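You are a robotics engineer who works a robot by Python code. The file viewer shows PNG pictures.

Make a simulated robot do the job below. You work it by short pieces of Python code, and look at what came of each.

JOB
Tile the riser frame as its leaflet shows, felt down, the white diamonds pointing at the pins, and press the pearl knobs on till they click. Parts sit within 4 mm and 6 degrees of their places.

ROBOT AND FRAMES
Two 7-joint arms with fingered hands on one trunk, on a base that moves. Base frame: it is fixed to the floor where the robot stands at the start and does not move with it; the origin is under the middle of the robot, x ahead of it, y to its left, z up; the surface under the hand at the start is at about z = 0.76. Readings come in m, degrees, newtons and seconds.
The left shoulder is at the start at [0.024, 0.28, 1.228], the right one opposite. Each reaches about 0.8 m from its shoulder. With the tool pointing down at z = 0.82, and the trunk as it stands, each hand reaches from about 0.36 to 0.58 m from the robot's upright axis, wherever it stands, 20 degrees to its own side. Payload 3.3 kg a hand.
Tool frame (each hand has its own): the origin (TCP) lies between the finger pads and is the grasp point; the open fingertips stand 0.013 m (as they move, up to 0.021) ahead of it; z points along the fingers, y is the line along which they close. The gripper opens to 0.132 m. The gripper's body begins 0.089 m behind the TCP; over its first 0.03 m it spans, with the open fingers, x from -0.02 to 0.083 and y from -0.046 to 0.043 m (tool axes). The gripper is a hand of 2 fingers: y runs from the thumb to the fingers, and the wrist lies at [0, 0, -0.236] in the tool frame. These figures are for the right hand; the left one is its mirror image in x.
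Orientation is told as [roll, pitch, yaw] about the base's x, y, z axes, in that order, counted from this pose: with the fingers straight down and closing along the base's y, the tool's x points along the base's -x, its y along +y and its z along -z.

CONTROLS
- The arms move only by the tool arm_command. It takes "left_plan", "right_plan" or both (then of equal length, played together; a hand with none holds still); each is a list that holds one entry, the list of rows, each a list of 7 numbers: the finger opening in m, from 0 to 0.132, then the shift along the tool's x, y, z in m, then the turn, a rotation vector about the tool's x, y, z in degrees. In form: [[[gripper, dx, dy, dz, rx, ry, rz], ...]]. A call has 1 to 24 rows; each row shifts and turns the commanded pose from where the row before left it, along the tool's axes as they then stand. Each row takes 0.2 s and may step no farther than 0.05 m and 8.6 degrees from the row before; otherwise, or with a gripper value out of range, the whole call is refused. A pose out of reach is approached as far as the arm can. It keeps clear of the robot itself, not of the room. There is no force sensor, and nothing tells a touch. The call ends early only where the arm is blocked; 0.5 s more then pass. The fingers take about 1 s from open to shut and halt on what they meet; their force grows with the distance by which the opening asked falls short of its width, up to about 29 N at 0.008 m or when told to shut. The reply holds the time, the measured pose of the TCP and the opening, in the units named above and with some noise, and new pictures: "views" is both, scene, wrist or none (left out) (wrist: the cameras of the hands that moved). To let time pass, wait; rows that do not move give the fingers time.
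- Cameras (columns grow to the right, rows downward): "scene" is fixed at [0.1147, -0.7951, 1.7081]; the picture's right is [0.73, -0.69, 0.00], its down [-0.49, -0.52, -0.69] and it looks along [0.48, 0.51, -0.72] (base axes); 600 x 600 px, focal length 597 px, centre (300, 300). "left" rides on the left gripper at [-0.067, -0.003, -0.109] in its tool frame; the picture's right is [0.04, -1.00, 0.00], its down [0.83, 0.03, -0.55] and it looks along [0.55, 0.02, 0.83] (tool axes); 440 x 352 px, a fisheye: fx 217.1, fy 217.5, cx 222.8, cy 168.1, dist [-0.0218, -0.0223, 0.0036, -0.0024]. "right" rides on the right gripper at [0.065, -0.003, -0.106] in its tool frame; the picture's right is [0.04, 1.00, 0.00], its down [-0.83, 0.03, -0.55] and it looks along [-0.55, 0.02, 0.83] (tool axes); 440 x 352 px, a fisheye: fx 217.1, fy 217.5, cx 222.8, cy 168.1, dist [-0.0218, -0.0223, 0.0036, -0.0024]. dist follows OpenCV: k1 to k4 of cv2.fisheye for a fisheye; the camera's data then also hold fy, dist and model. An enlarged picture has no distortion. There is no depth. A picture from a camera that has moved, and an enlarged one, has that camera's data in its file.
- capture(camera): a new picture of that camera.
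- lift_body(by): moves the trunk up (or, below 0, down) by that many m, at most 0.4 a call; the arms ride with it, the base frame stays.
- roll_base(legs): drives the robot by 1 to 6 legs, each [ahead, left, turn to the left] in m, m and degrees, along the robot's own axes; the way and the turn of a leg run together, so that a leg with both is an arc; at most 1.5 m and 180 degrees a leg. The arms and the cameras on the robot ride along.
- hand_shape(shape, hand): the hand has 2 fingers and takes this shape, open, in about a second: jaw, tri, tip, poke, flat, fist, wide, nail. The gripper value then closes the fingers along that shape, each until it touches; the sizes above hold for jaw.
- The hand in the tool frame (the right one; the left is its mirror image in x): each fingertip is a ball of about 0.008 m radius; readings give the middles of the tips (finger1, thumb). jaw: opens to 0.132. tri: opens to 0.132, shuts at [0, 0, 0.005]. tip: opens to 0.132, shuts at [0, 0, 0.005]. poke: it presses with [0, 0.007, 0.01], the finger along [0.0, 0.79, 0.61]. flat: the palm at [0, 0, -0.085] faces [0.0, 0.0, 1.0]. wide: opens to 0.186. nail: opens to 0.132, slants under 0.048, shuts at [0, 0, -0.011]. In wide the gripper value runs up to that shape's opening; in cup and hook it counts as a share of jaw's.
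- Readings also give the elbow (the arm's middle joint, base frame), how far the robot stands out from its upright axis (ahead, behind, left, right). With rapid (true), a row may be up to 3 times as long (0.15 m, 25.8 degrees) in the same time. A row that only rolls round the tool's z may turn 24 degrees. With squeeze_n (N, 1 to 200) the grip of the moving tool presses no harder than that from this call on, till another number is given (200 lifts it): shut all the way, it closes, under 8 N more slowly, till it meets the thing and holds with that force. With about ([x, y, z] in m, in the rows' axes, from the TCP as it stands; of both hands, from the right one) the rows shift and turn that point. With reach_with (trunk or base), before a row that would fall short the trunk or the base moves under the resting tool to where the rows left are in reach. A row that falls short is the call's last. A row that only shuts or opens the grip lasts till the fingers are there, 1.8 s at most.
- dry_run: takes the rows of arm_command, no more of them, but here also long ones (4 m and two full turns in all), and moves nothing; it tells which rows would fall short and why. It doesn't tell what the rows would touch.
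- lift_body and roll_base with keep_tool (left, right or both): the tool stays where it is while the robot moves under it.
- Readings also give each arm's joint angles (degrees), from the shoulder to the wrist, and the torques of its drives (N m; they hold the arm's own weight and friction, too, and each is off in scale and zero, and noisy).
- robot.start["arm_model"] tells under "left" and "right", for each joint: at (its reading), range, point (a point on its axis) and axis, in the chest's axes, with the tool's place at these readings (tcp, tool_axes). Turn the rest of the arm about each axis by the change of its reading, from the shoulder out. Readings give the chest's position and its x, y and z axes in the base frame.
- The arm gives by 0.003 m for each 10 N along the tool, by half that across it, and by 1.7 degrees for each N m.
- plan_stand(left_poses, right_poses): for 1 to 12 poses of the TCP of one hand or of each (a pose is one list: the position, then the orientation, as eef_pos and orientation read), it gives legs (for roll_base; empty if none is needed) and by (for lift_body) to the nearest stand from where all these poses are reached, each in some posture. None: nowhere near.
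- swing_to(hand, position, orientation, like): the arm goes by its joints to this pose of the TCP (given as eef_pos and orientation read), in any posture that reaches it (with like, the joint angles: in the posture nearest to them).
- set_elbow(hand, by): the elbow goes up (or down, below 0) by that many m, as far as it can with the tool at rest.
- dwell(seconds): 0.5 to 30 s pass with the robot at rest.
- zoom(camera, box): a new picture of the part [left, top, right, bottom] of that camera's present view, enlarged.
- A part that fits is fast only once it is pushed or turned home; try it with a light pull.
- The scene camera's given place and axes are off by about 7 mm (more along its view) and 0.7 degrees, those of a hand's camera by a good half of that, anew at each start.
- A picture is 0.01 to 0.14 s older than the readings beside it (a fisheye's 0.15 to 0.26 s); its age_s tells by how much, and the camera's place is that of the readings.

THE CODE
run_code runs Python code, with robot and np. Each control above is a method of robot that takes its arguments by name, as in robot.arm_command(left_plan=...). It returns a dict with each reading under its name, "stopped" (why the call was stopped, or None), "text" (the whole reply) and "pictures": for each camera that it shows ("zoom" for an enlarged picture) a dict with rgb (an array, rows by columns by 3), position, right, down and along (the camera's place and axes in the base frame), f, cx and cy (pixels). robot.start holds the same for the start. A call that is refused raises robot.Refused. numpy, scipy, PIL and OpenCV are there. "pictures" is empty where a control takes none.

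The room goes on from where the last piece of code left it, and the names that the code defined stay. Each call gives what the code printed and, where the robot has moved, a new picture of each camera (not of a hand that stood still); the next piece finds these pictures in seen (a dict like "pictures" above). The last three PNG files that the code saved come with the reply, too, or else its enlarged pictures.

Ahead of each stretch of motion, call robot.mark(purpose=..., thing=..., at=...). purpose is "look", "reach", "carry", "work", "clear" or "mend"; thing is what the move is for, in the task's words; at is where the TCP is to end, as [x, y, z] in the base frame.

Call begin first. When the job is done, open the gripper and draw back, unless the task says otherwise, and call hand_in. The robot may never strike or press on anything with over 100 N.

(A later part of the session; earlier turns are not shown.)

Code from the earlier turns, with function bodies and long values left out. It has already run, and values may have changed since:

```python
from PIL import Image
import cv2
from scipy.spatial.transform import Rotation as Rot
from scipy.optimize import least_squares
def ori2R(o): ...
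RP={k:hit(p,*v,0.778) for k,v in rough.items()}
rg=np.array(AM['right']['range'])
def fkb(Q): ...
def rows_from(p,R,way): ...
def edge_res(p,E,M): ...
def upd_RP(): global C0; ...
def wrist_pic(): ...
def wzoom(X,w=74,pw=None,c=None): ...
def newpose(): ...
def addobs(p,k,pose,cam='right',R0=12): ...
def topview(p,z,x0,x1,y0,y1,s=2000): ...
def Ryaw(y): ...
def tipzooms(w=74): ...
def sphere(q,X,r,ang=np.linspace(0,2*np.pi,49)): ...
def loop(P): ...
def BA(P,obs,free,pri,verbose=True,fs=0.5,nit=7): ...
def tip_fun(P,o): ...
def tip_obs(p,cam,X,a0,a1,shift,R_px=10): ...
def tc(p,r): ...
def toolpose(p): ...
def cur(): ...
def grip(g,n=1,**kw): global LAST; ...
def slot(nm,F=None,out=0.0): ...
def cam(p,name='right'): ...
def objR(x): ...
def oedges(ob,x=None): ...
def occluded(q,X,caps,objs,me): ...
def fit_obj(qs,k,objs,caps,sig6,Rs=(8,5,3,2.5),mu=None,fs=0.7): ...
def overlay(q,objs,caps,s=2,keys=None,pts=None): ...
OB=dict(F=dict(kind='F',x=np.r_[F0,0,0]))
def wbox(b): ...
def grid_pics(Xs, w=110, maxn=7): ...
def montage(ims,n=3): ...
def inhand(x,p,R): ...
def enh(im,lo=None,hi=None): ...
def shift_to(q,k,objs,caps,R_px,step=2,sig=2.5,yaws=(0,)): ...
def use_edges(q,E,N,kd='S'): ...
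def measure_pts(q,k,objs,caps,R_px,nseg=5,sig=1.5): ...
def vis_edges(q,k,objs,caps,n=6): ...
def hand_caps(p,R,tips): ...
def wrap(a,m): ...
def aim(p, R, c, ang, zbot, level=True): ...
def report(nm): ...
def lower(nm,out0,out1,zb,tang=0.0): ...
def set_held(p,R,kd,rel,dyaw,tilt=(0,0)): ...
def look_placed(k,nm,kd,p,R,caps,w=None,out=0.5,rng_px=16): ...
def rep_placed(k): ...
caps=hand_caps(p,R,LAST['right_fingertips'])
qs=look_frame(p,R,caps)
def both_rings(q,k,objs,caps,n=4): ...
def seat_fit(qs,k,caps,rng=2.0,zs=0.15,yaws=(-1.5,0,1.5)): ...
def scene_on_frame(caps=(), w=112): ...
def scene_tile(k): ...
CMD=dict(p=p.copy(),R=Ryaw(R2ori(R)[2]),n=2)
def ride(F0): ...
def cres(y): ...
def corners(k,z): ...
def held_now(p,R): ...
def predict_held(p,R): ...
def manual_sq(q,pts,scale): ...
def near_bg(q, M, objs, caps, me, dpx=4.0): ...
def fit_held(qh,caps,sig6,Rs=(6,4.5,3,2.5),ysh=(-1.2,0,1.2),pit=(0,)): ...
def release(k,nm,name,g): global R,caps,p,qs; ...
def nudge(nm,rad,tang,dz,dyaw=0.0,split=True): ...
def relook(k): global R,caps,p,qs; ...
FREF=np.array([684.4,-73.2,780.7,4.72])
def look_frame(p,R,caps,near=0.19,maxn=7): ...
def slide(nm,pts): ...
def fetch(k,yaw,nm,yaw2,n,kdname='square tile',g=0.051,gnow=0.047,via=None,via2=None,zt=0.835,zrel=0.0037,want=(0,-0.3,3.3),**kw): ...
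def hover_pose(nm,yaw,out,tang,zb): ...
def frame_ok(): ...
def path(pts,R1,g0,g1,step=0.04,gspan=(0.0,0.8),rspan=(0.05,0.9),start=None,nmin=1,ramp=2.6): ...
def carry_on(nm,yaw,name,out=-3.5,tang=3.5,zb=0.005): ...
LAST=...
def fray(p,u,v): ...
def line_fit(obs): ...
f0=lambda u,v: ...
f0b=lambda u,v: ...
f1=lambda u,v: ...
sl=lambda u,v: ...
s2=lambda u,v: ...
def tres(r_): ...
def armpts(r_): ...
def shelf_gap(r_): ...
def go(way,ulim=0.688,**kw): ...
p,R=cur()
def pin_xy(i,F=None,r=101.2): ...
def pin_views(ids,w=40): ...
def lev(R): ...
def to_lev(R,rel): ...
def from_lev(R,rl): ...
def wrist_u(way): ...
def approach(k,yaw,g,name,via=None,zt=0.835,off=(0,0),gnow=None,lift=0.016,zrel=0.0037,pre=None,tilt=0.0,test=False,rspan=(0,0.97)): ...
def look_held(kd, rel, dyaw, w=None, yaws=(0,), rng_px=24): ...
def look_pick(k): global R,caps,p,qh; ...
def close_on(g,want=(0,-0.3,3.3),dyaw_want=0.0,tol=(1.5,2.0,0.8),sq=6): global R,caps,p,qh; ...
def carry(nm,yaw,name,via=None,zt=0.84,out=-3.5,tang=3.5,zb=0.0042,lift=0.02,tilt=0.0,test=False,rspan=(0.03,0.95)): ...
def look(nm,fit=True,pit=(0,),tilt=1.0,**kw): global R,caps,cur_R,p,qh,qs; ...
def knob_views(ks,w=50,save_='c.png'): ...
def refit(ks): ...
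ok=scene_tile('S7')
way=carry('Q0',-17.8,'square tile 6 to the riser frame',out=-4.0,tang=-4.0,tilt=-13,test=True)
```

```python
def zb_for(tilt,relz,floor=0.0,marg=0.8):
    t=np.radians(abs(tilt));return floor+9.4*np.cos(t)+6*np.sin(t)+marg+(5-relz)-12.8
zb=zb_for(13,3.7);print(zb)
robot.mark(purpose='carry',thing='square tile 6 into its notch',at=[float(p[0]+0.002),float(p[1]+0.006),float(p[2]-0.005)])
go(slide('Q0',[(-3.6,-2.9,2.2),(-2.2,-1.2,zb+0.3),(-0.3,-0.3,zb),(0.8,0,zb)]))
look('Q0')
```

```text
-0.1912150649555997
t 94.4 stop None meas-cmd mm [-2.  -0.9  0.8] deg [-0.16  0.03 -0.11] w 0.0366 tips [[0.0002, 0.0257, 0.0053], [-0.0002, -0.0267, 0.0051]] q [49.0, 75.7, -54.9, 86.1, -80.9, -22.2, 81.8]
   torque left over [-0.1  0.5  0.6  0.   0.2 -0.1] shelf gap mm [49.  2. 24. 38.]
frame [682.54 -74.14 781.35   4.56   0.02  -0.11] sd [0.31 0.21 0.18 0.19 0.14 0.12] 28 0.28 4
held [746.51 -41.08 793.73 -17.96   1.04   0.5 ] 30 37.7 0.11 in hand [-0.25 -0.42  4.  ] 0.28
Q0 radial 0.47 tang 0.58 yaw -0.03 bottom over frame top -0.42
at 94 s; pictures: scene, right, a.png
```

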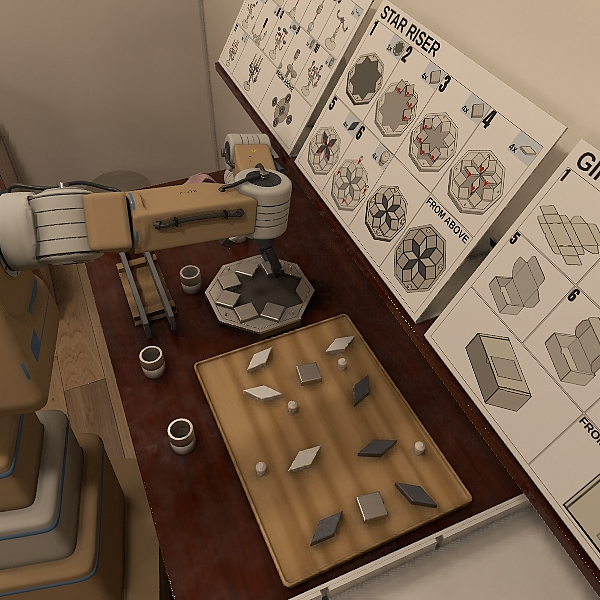

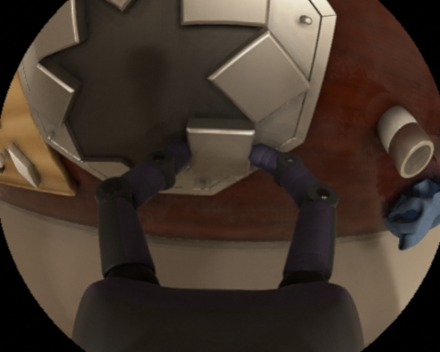

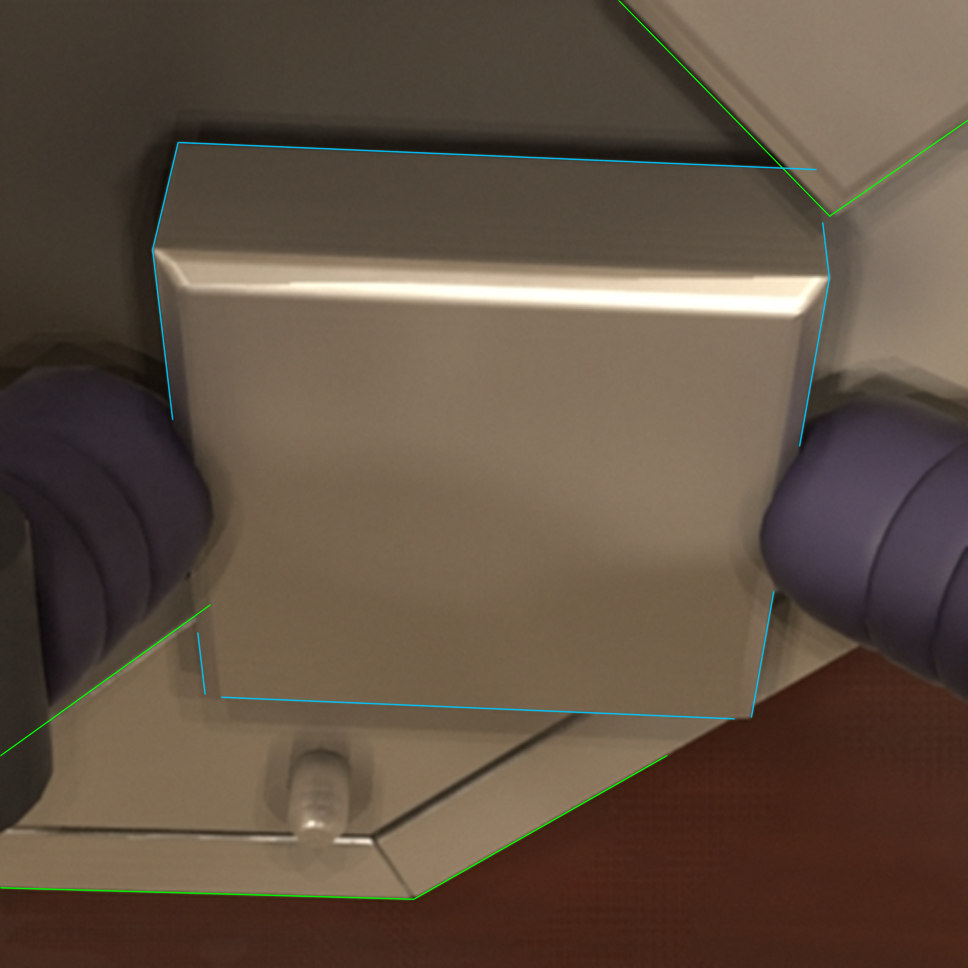

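```python
release('S7','Q0','square tile 6',0.047)
frame_ok()
refit(['S4','S2'])
pin_views([0,1,3])
ok=scene_tile('S5')
way=approach('S5',-27.5,0.051,'square tile 7',gnow=0.047,off=(0,0.5),tilt=-25,test=True)
```

```text
grip t 95.4 None w 0.0455 [[0.0004, 0.0309, 0.0054], [0.0001, -0.0319, 0.0047]]
frame [682.51 -74.28 781.39   4.6    0.02  -0.11] sd [0.3  0.2  0.18 0.16 0.14 0.11] 28 0.29 4
S7 Q0 radial 0.53 tang 0.59 yaw -0.04 top over frame 8.82 tilt 0.0 -0.0 40 0.4
frame in scene moved [ 0.08  0.06  0.   -0.02]
S4 Q1 radial 0.96 tang 0.62 yaw -0.61 top over frame 8.82 tilt -0.0 -0.0 37 0.85
S2 Q5 radial 0.31 tang -0.08 yaw -0.33 top over frame 8.54 tilt 0.0 0.0 38 0.39
scene S5 shift [ 0.18  0.29 -1.16] 33 0.71
16 [0.664 0.664 0.659 0.649 0.637 0.625 0.614 0.603 0.591 0.582 0.579 0.579 0.579 0.579 0.579 0.579] every row is in reach
right fingertips at the last pose, as now bent (base frame): [[0.629, -0.275, 0.779], [0.599, -0.331, 0.779]]
at 95 s; pictures: scene, right, a.png, b.png
```

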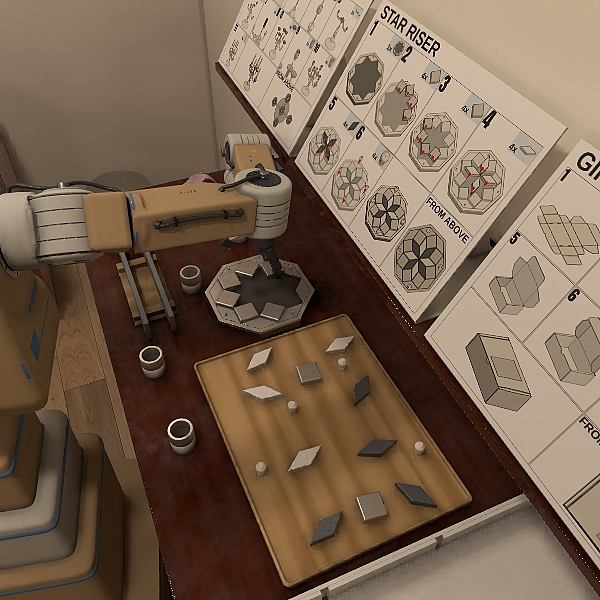

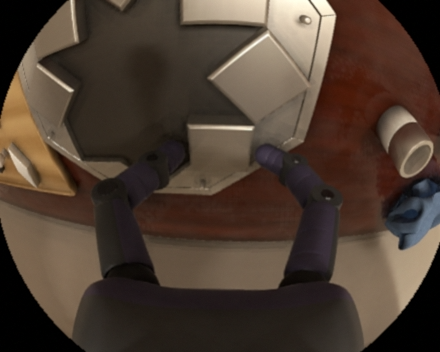

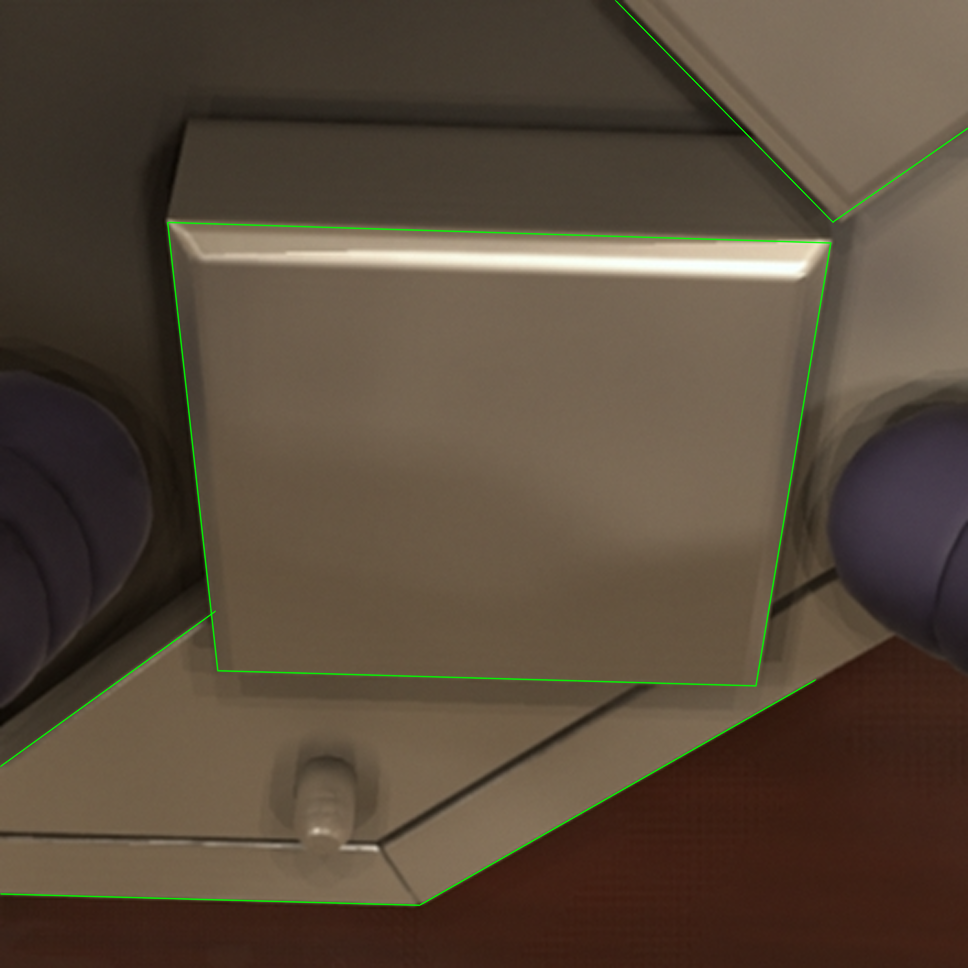

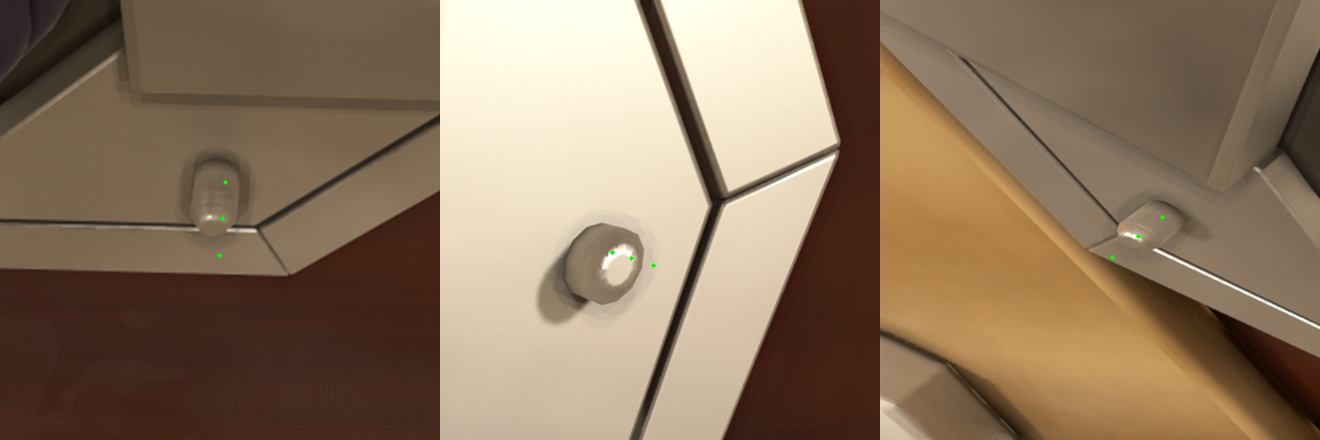

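```python
def arm_pred(P,R1,q0=None,r_=None):
    r_=r_ or LAST;Cx=np.array(r_['chest axes']).T;c0=np.array(r_['chest position']);q0=np.array(q0 if q0 is not None else r_['right_joint angles'],float)
    def res(q):
        P_,R_,a_,t_=fkb(q[None]);return np.r_[(Cx@P_[0]+c0-P)*1000,Rot.from_matrix(Cx@R_[0]@R1.T).as_rotvec()*300,(q-q0)[:6]*0.01]
    s=least_squares(res,np.clip(q0,rg[:,0]+1e-3,rg[:,1]-1e-3),bounds=(rg[:,0],rg[:,1]))
    rr=dict(r_);rr['right_joint angles']=list(s.x);return s.x.round(1),shelf_gap(rr),np.abs(s.fun[:6]).max().round(2)
print(rg.T)
c,ang=slot('Q7',FREF)
for tl in (-22,-25,-28):
    for q0 in (LAST['right_joint angles'],[70,75,-80,83,-79,-5,130],[30,80,-35,90,-75,-30,130]):
        print(tl,arm_pred(np.r_[c,0.797],ori2R([0,tl,-62.8]),np.r_[q0[:6],130]))
c,ang=slot('Q6',FREF)
for tl in (-13,-16):
    for q0 in (LAST['right_joint angles'],[70,75,-80,83,-79,-5,130],[30,80,-35,90,-75,-30,130]):
        print(tl,arm_pred(np.r_[c,0.797],ori2R([0,tl,-17.8]),np.r_[q0[:6],80]))
```

```text
[[ -66.  -23. -147.    2.  -84. -115. -172.]
 [ 170.  147.  147.  144.   84.  115.  172.]]
-22 (array([ 78.6,  69.8, -96.4,  75. , -84. , -17.4, 127.6]), array([49., -2., 21., 43.]), np.float64(0.0))
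-22 (array([ 78.6,  69.8, -96.4,  75. , -84. , -17.4, 127.6]), array([49., -2., 21., 43.]), np.float64(0.0))
-22 (array([ 78.6,  69.8, -96.4,  75. , -84. , -17.4, 127.6]), array([49., -2., 21., 43.]), np.float64(0.01))
-25 (array([  82. ,   67.4, -103. ,   75.2,  -84. ,  -17.5,  130.9]), array([58.,  8., 29., 46.]), np.float64(0.0))
-25 (array([  82. ,   67.4, -103. ,   75.2,  -84. ,  -17.5,  130.9]), array([58.,  8., 29., 46.]), np.float64(0.0))
-25 (array([  82. ,   67.4, -103. ,   75.2,  -84. ,  -17.5,  130.9]), array([58.,  8., 29., 46.]), np.float64(0.01))
-28 (array([  84.6,   64.7, -108.8,   75. ,  -84. ,  -17.4,  134.1]), array([68., 20., 37., 50.]), np.float64(0.0))
-28 (array([  84.6,   64.7, -108.8,   75. ,  -84. ,  -17.4,  134.1]), array([68., 20., 37., 50.]), np.float64(0.0))
-28 (array([  84.6,   64.7, -108.8,   75. ,  -84. ,  -17.4,  134.1]), array([68., 20., 37., 50.]), np.float64(0.01))
-13 (array([ 42. ,  96.1, -68.4, 102.7, -60.1, -14.3,  82.2]), array([47.,  6., 30., 49.]), np.float64(0.0))
-13 (array([ 64.7,  95.6, -88.1, 102.3, -63. , -15.6,  80.9]), array([47.,  4., 29., 48.]), np.float64(0.0))
-13 (array([ 23. ,  97.3, -52.4, 103.2, -56.9, -13. ,  83.5]), array([47.,  7., 31., 49.]), np.float64(0.0))
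-16 (array([ 41.4,  96.2, -68.8, 105.6, -59.4, -18.8,  84.5]), array([58., 16., 36., 49.]), np.float64(0.0))
-16 (array([ 64.1,  95.8, -88.6, 105.3, -62.3, -20. ,  83.3]), array([58., 15., 35., 48.]), np.float64(0.0))
-16 (array([ 22.3,  97.4, -52.7, 106. , -56.3, -17.7,  85.9]), array([58., 17., 38., 49.]), np.float64(0.0))
at 95 s; pictures: none, as the robot has not moved
```

```python
c,ang=slot('Q7',FREF)
p0,R0_=CMD['p'],CMD['R']
for tl in (-23,-25,-28):
    Rs5=ori2R([0,tl,-27.5]);Rq=ori2R([0,tl,-62.8])
    way=[(0.05,p0+[0,0,0.03],R0_),(0.05,RP['S5']+[0,0,0.04],Rs5),(0.05,RP['S5']+[0,0,0.003],Rs5),(0.05,RP['S5']+[0,0,0.05],Rs5),(0.05,np.r_[c,0.83],Rq),(0.05,np.r_[c,0.793],Rq),(0.05,np.r_[c+[0.012,0.012],0.79],Rq)]
    print(tl,robot.dry_run(right_plan=[rows_from(p0,R0_,way)])['text'])
    print(arm_pred(np.r_[c,0.797],Rq,[82,67,-103,75,-80,-17,130]))
for yw,tl in [(27.2,-27),(117.2,25),(207.2,27)]:
    print(yw,tl,arm_pred(np.r_[c,0.797],ori2R([0,tl,yw]),[49,76,-55,86,-70,-22,64-yw]))
```

```text
-23 right hand would fall short: row 5 (row 5: joint 5 at its end (1 is at the shoulder); short by 0.084 m and 12.0 degrees; another posture of the arm reaches the last pose; with reach_with the robot looks for a place from which the rows are in reach)
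right fingertips at the last pose, as now bent (base frame): [[0.794, -0.071, 0.786], [0.738, -0.1, 0.786]]
(array([  82.7,   68.8, -103.1,   75.6,  -82.7,  -16.1,  129.4]), array([52.,  3., 25., 45.]), np.float64(0.0))
-25 right hand would fall short: row 5, 7 (row 5: joint 5 at its end (1 is at the shoulder); short by 0.094 m and 13.0 degrees; another posture of the arm reaches the last pose; with reach_with the robot looks for a place from which the rows are in reach)
right fingertips at the last pose, as now bent (base frame): [[0.794, -0.071, 0.786], [0.738, -0.1, 0.786]]
(array([  82.6,   67.3, -103.8,   75.3,  -83.7,  -17.2,  131.1]), array([58.,  9., 29., 46.]), np.float64(0.0))
-28 right hand would fall short: row 5, 7 (row 5: joint 5 at its end (1 is at the shoulder); short by 0.107 m and 15.0 degrees; another posture of the arm reaches the last pose; with reach_with the robot looks for a place from which the rows are in reach)
right fingertips at the last pose, as now bent (base frame): [[0.794, -0.072, 0.786], [0.738, -0.1, 0.786]]
(array([  84.6,   64.7, -108.8,   75. ,  -84. ,  -17.4,  134.1]), array([68., 20., 37., 50.]), np.float64(0.0))
27.2 -27 (array([ 40.6, 101.4, -81.5, 105.9, -24.3, -16.8,  30.8]), array([62., 11., 33., 57.]), np.float64(0.0))
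117.2 25 (array([  82.1,   67.4, -103. ,   75.2,  -84. ,  -17.5,  -49.1]), array([58.,  8., 29., 46.]), np.float64(0.0))
207.2 27 (array([  40.6,  101.4,  -81.5,  105.9,  -24.3,  -16.8, -149.2]), array([62., 11., 33., 57.]), np.float64(0.0))
at 95 s; pictures: scene
```

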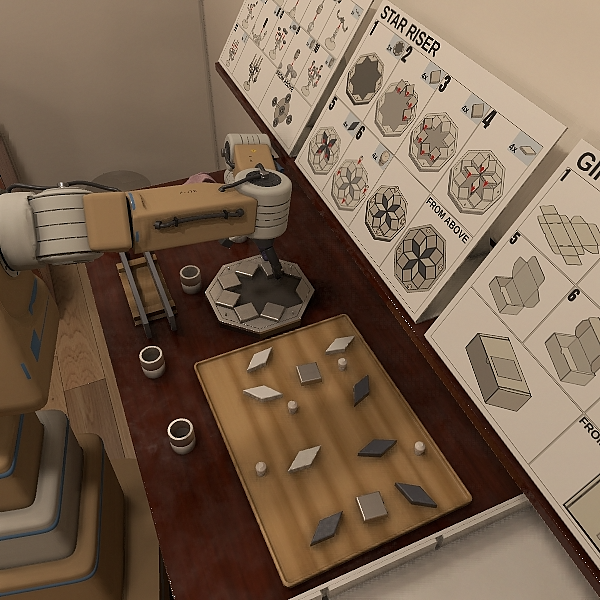

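```python
ok=scene_tile('S8');print(ok)
way=approach('S8',-27.2,0.051,'square tile 7',gnow=0.047,off=(0,0.5),tilt=-15,test=True,zrel=0.0033)
print(arm_pred(way[-1][1],way[-1][2],[69,141,-131,101,-21,1,29]))
if ok and wrist_u(way).max()<0.672:
    if approach('S8',-27.2,0.051,'square tile 7',gnow=0.047,off=(0,0.5),tilt=-15,zrel=0.0033):
        look_pick('S8')
```

```text
scene S8 shift [ 0.32  0.23 -0.02] 28 0.13
True
22 [0.664 0.664 0.663 0.659 0.654 0.65  0.645 0.64  0.635 0.631 0.626 0.621 0.616 0.612 0.607 0.604 0.603 0.603 0.603 0.603 0.603 0.603] every row is in reach
right fingertips at the last pose, as now bent (base frame): [[0.518, -0.539, 0.778], [0.489, -0.595, 0.778]]
(array([  77.7,  147. , -142.6,   76.3,  -17.2,   17.4,   26.1]), array([110.,  97., 146., 223.]), np.float64(0.0))
t 100.5 stop None meas-cmd mm [ 0.4  1.2 -0.2] deg [ 0.01 -0.16 -0.18] w 0.0496 tips [[0.0005, 0.0323, 0.0044], [-0.0002, -0.0331, 0.0055]] q [75.4, 145.3, -146.3, 77.4, -11.6, 17.7, 30.1]
   torque left over [ 0.5 -0.9  0.  -0.1 -0.1 -0.1] shelf gap mm [113. 103. 149. 219.]
held [ 502.46 -566.45  778.63  -27.51    0.      0.21] sd [0.09 0.06 0.12 0.15 0.27 0.21] 44 0.06 in hand [ 1.53 -1.42  3.96] -0.11
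at 101 s; pictures: scene, right, a.png
```

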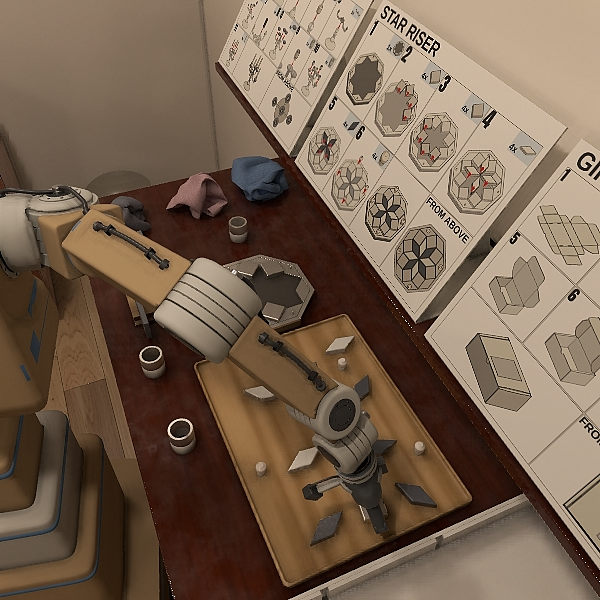

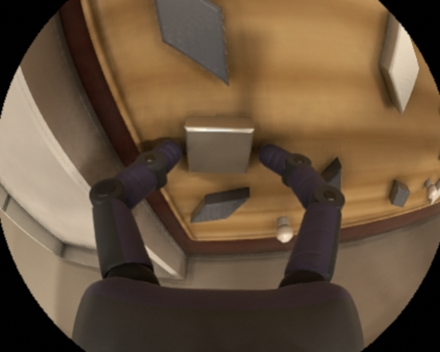

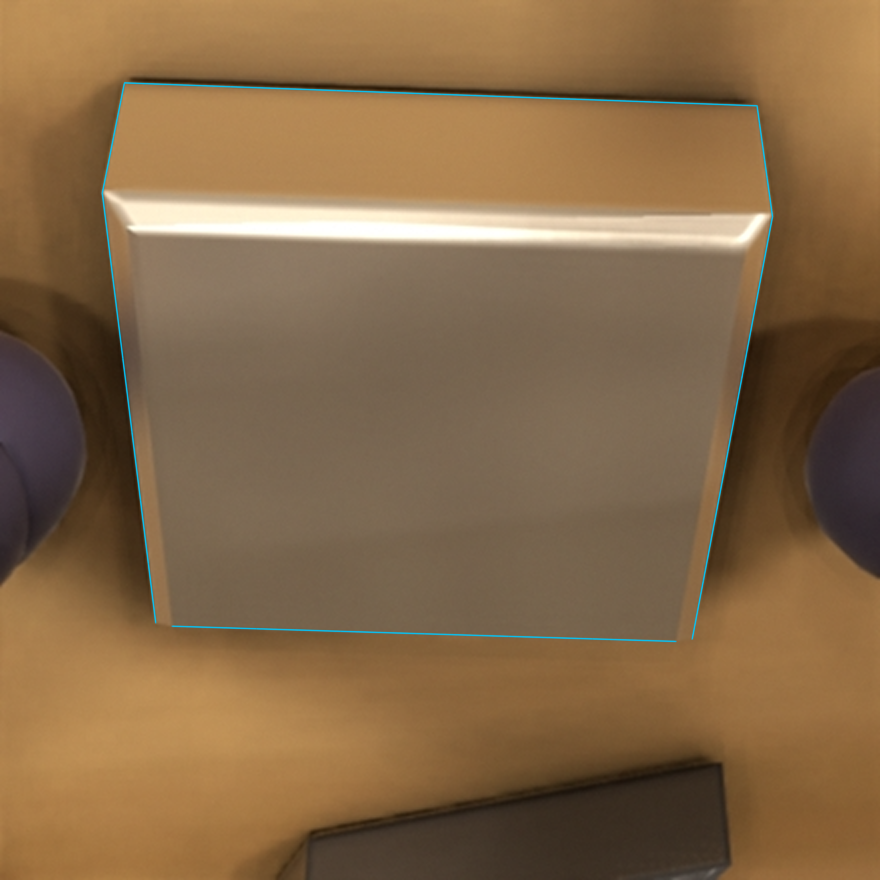

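```python
knob_views(['K4','K1'])
close_on(0.051,want=(0,-0.5,3.4),tol=(1.2,2.0,0.8))
print(frame_ok())
way=carry('Q6',-17.8,'square tile 7 to the riser frame',out=-4.0,tang=4.0,tilt=-15,test=True)
```

```text
t 101.0 stop None meas-cmd mm [ 1.4  1.1 -0.2] deg [-0.01 -0.14  0.03] w 0.0496 tips [[0.0005, 0.0323, 0.0044], [-0.0002, -0.0331, 0.0055]] q [75.4, 145.4, -146.4, 77.6, -11.5, 17.5, 30.0]
   torque left over [ 0.4 -0.3 -0.1  0.1  0.  -0.1] shelf gap mm [114. 104. 149. 219.]
grip t 102.2 None w 0.0369 [[0.0002, 0.0273, 0.0054], [0.0007, -0.0266, 0.0053]]
held [ 503.77 -565.17  779.17  -27.44   -0.15    0.17] sd [0.11 0.07 0.15 0.16 0.27 0.22] 34 0.05 in hand [0.49 0.17 2.59] -0.14
frame in scene moved [ 0.05  0.1  -0.   -0.1 ]
True
20 [0.601 0.601 0.602 0.605 0.61  0.615 0.62  0.625 0.63  0.635 0.64  0.645 0.65  0.655 0.658 0.66  0.66  0.66  0.66  0.66 ] every row is in reach
right fingertips at the last pose, as now bent (base frame): [[0.728, -0.107, 0.797], [0.712, -0.158, 0.797]]
at 102 s; pictures: scene, right, c.png, b.png
```

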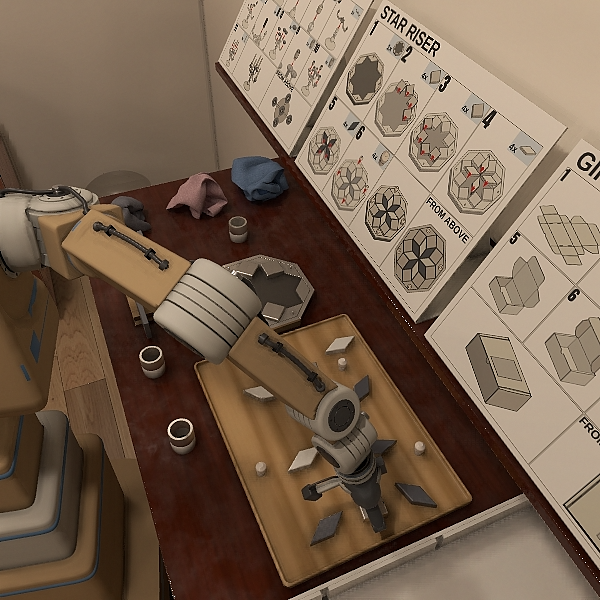

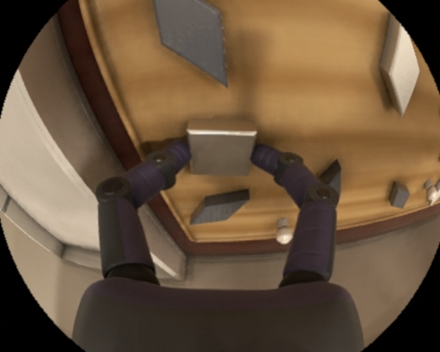

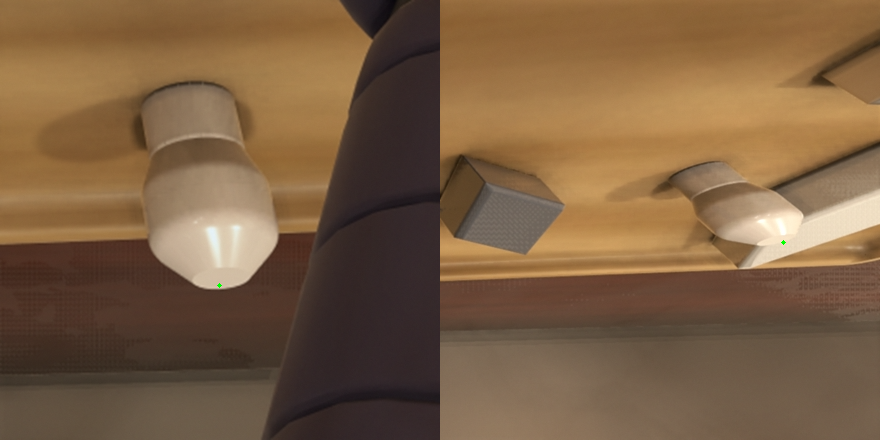

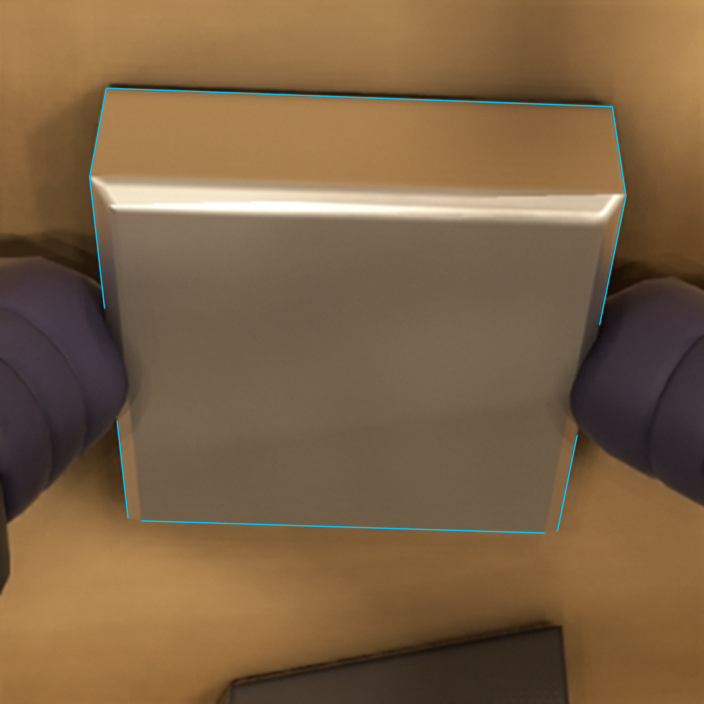

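```python
if carry('Q6',-17.7,'square tile 7 to the riser frame',out=-4.0,tang=4.0,tilt=-15,zb=0.0046):
    look('Q6')
```

```text
t 106.7 stop None meas-cmd mm [-1.1 -1.2 -0.8] deg [ 0.21  0.15 -0.01] w 0.0368 tips [[0.0002, 0.0273, 0.0054], [0.0007, -0.0266, 0.0053]] q [29.5, 97.5, -57.3, 106.0, -58.6, -16.2, 85.3]
   torque left over [ 0.3  1.   0.2 -0.2 -0.1 -0. ] shelf gap mm [52. 17. 38. 51.]
frame [683.44 -74.53 780.07   4.8   -0.07  -0.03] sd [0.2  0.2  0.16 0.16 0.1  0.12] 28 0.15 5
held [ 717.85 -132.83  797.53  -17.67    0.15    0.37] 32 39.0 0.1 in hand [0.33 0.08 2.31] 0.09
Q6 radial -4.12 tang 3.80 yaw 0.03 bottom over frame top 4.66
at 107 s; pictures: scene, right, a.png
```

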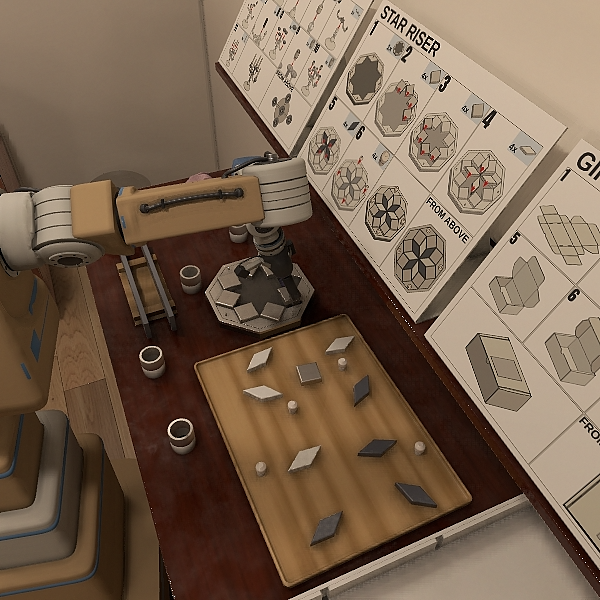

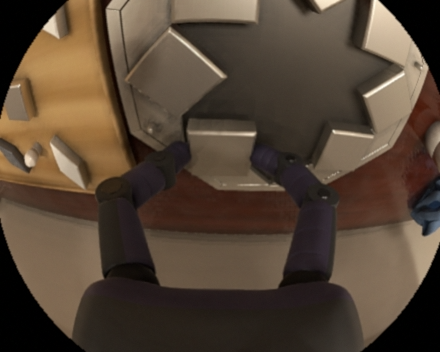

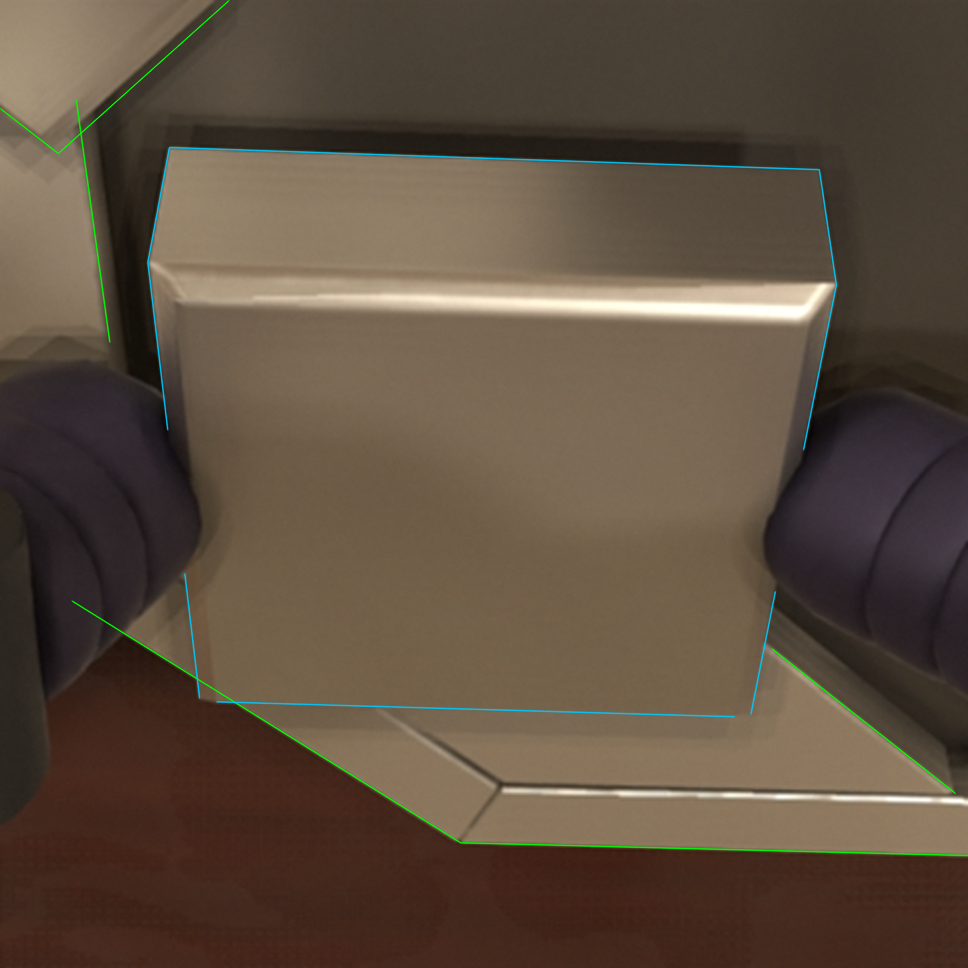

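```python
zb=zb_for(15,2.4,marg=0.4);print(zb)
robot.mark(purpose='carry',thing='square tile 7 into its notch',at=[float(p[0]-0.002),float(p[1]-0.005),float(p[2]-0.004)])
go(slide('Q6',[(-3.6,2.7,2.4),(-2.2,1.2,zb+0.2),(-0.5,0.3,zb),(0.3,0,zb)]))
look('Q6')
```

```text
0.8326170377323656
t 108.3 stop None meas-cmd mm [ 0.6 -1.2  0.1] deg [0.15 0.11 0.01] w 0.0368 tips [[0.0002, 0.0273, 0.0054], [-0.0007, -0.026, 0.0052]] q [28.7, 98.4, -58.8, 106.3, -56.1, -16.1, 84.9]
   torque left over [-0.3  1.1 -0.  -0.1 -0.2 -0.2] shelf gap mm [54. 16. 38. 52.]
frame [684.36 -74.88 779.44   4.73  -0.14  -0.05] sd [0.38 0.25 0.22 0.21 0.12 0.15] 18 0.36 4
held [ 717.66 -138.89  794.41  -17.68    0.02   -0.42] 32 37.7 0.12 in hand [0.49 0.17 2.19] 0.08
Q6 radial 0.59 tang 0.39 yaw 0.09 bottom over frame top 2.17
at 108 s; pictures: scene, right, a.png
```

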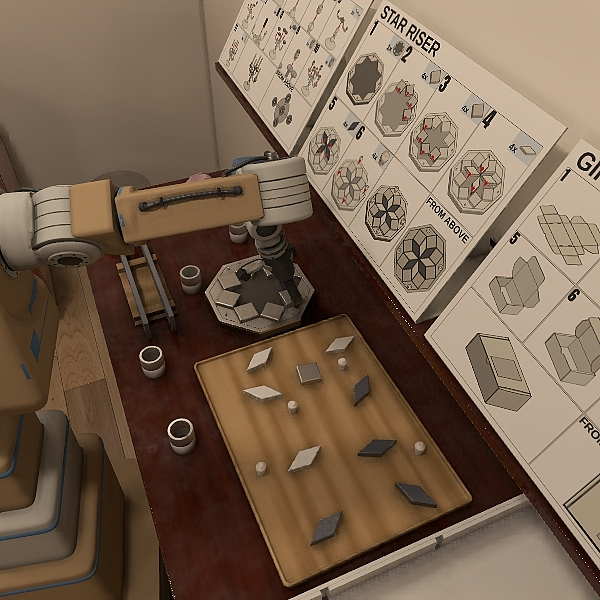

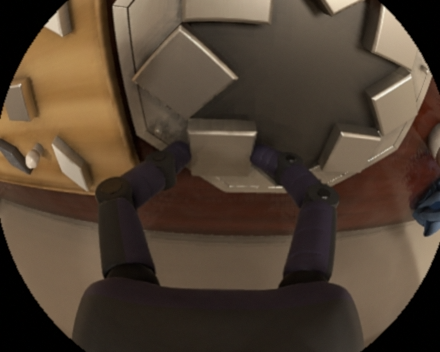

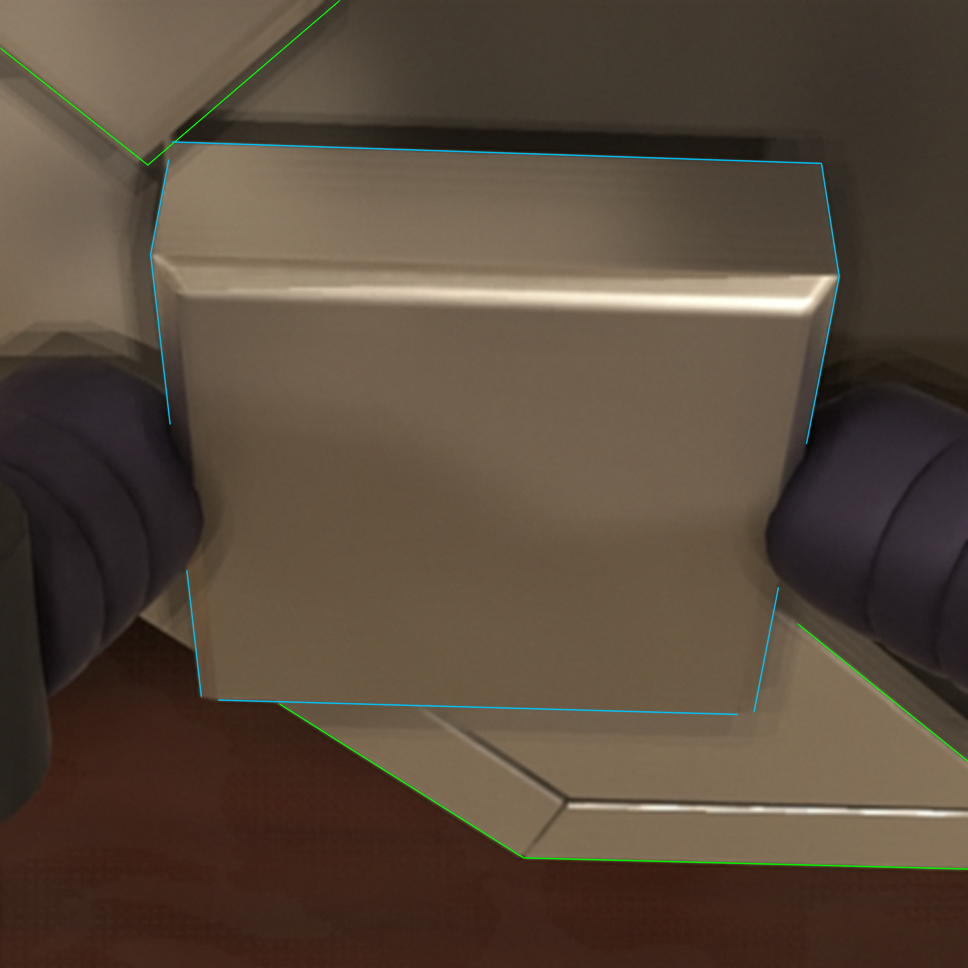

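```python
ims=[overlay(q,OB,caps,1.3) for q in qs]
Image.fromarray(np.vstack([np.hstack(ims[:2]),np.hstack(ims[2:4])])).save('b.png')
```

```text
at 108 s; pictures: b.png
```

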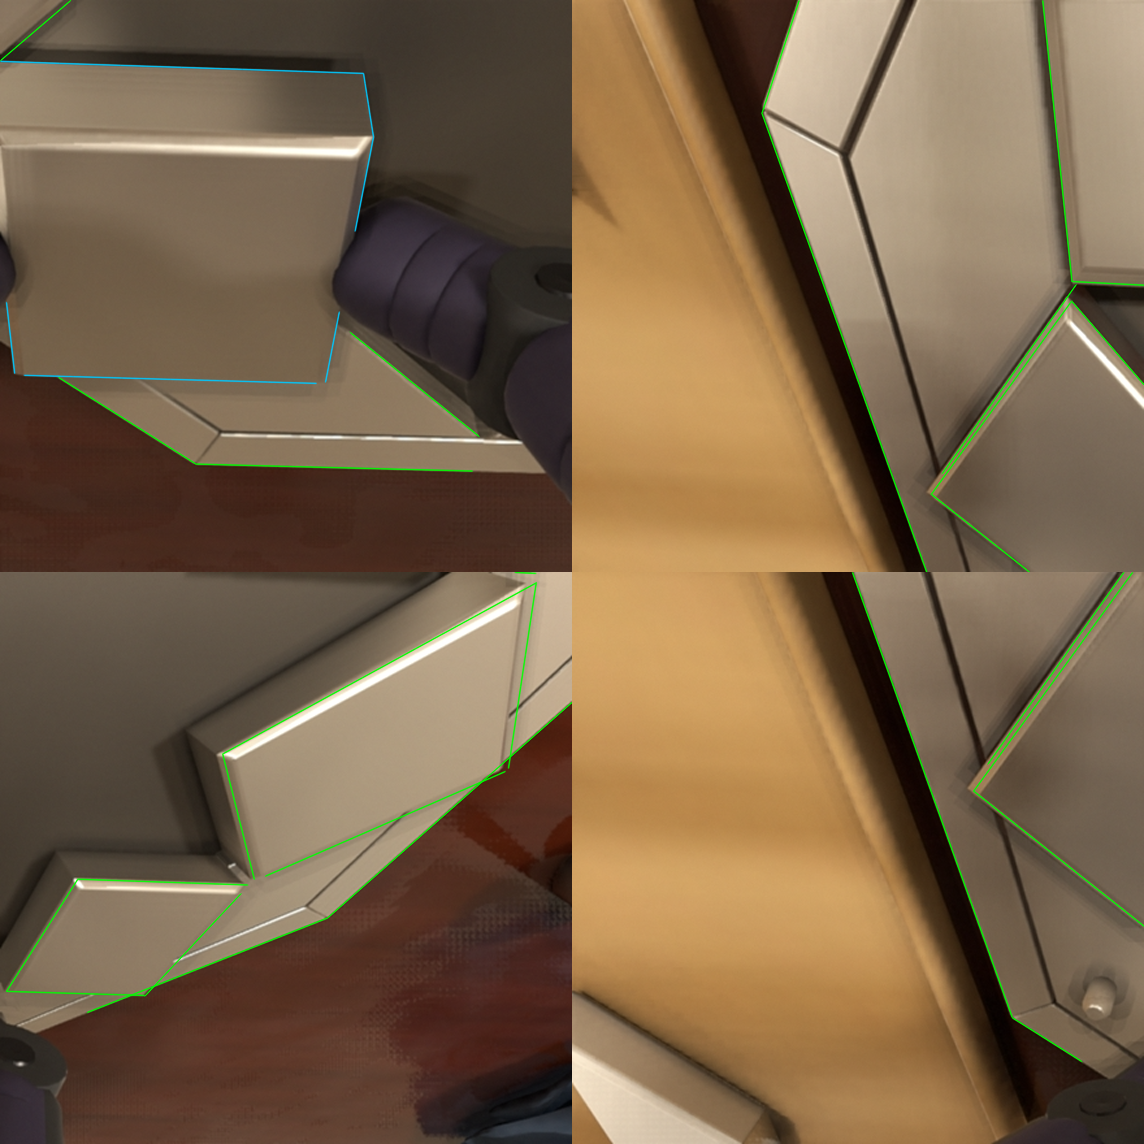

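```python
measure_pts.__defaults__=(14,1.5)
def look_frame(p,R,caps,near=0.23,maxn=10):
    pw=cam(wrist_pic());X=vis_edges(pw,'F',OB,caps,16).mean(1);X=X[np.linalg.norm(X[:,:2]-p[:2],axis=1)<near]
    qs=grid_pics(X,w=90,maxn=maxn);x0=OB['F']['x'].copy();x0[4:]=0;OB['F']['x']=x0.copy()
    fit_obj(qs,'F',OB,caps,[3,3,1.5,1,.1,.1],Rs=(14,8,4,2.5))
    f=OB['F'];print('frame',f['x'].round(2),'sd',f['sd'].round(2),f['n'],round(f['med'],2),len(qs))
    return qs
look('Q6')
E=oedges(OB['F'])[0]
for q,M in zip(qs,OB['F']['M']):
    if len(M):
        r=edge_res(q,E,M);print({int(e):(int((M[:,0]==e).sum()),round(float(r[M[:,0]==e].mean()),2)) for e in np.unique(M[:,0])})
Image.fromarray(cv2.resize(enh(wbox([160,95,220,155])['rgb']),None,fx=2,fy=2,interpolation=cv2.INTER_CUBIC)).save('b.png')
```

```text
frame [684.23 -74.78 779.48   4.61  -0.19  -0.03] sd [0.06 0.13 0.12 0.08 0.06 0.08] 75 0.22 4
held [ 717.66 -138.89  794.42  -17.7    -0.04   -0.52] 32 36.4 0.07 in hand [0.49 0.17 2.18] 0.05
Q6 radial 0.76 tang 0.62 yaw 0.19 bottom over frame top 2.15
{20: (3, 0.21), 21: (13, 0.2), 23: (8, 0.19)}
{15: (14, 0.14), 17: (11, -0.04)}
{2: (8, 0.12), 5: (5, -0.4)}
{15: (5, -0.29), 17: (6, 0.15), 20: (2, 0.54)}
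at 108 s; pictures: a.png, b.png
```

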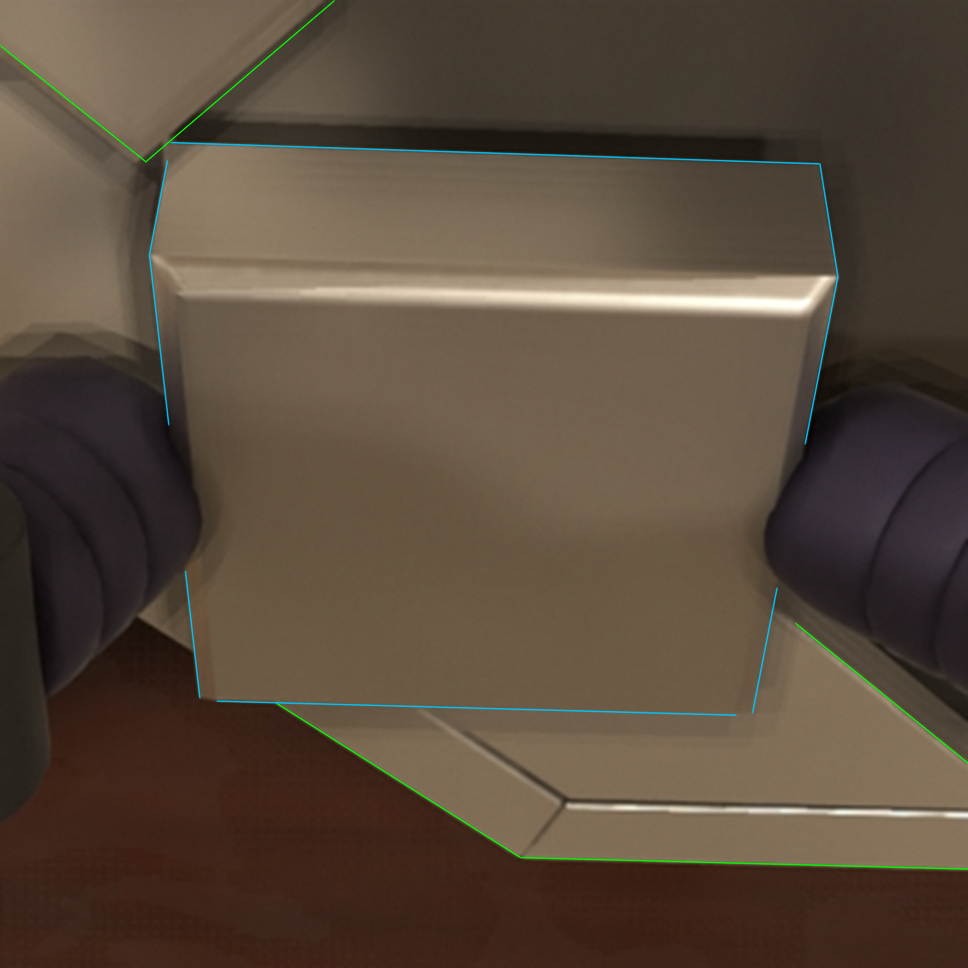

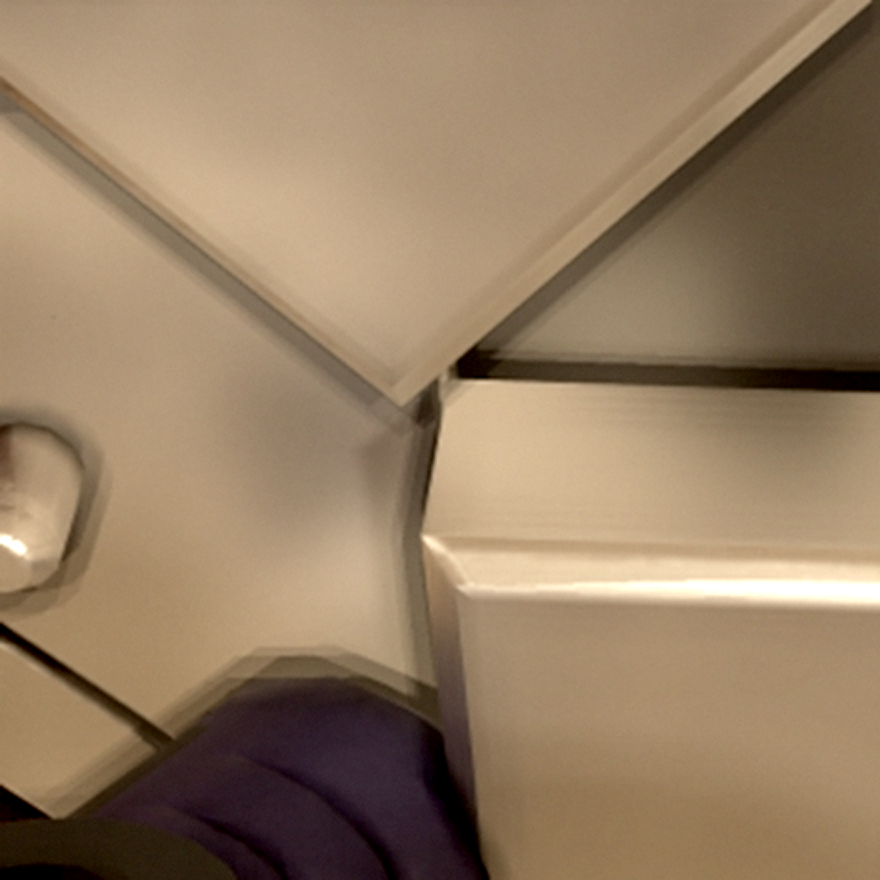

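```python
go(slide('Q6',[(-0.1,-0.15,1.8),(-0.1,-0.15,1.0)]))
look('Q6')
```

```text
t 109.2 stop None meas-cmd mm [ 1.4 -1.3  0.8] deg [0.09 0.1  0.21] w 0.0371 tips [[0.0002, 0.0273, 0.0054], [-0.0007, -0.026, 0.0052]] q [28.7, 98.2, -58.8, 106.3, -56.2, -16.2, 84.9]
   torque left over [ 0.2 -0.5  0.  -0.1 -0.1  0.1] shelf gap mm [55. 17. 38. 52.]
frame [684.9  -74.37 780.23   4.7   -0.14  -0.05] sd [0.19 0.14 0.12 0.1  0.07 0.09] 59 0.18 4
held [ 717.38 -138.8   794.19  -17.59   -0.11   -2.43] 31 34.1 0.16 in hand [0.58 0.18 2.03] 0.14
Q6 radial 0.92 tang -0.18 yaw 0.21 bottom over frame top 1.17
at 109 s; pictures: scene, a.png
```

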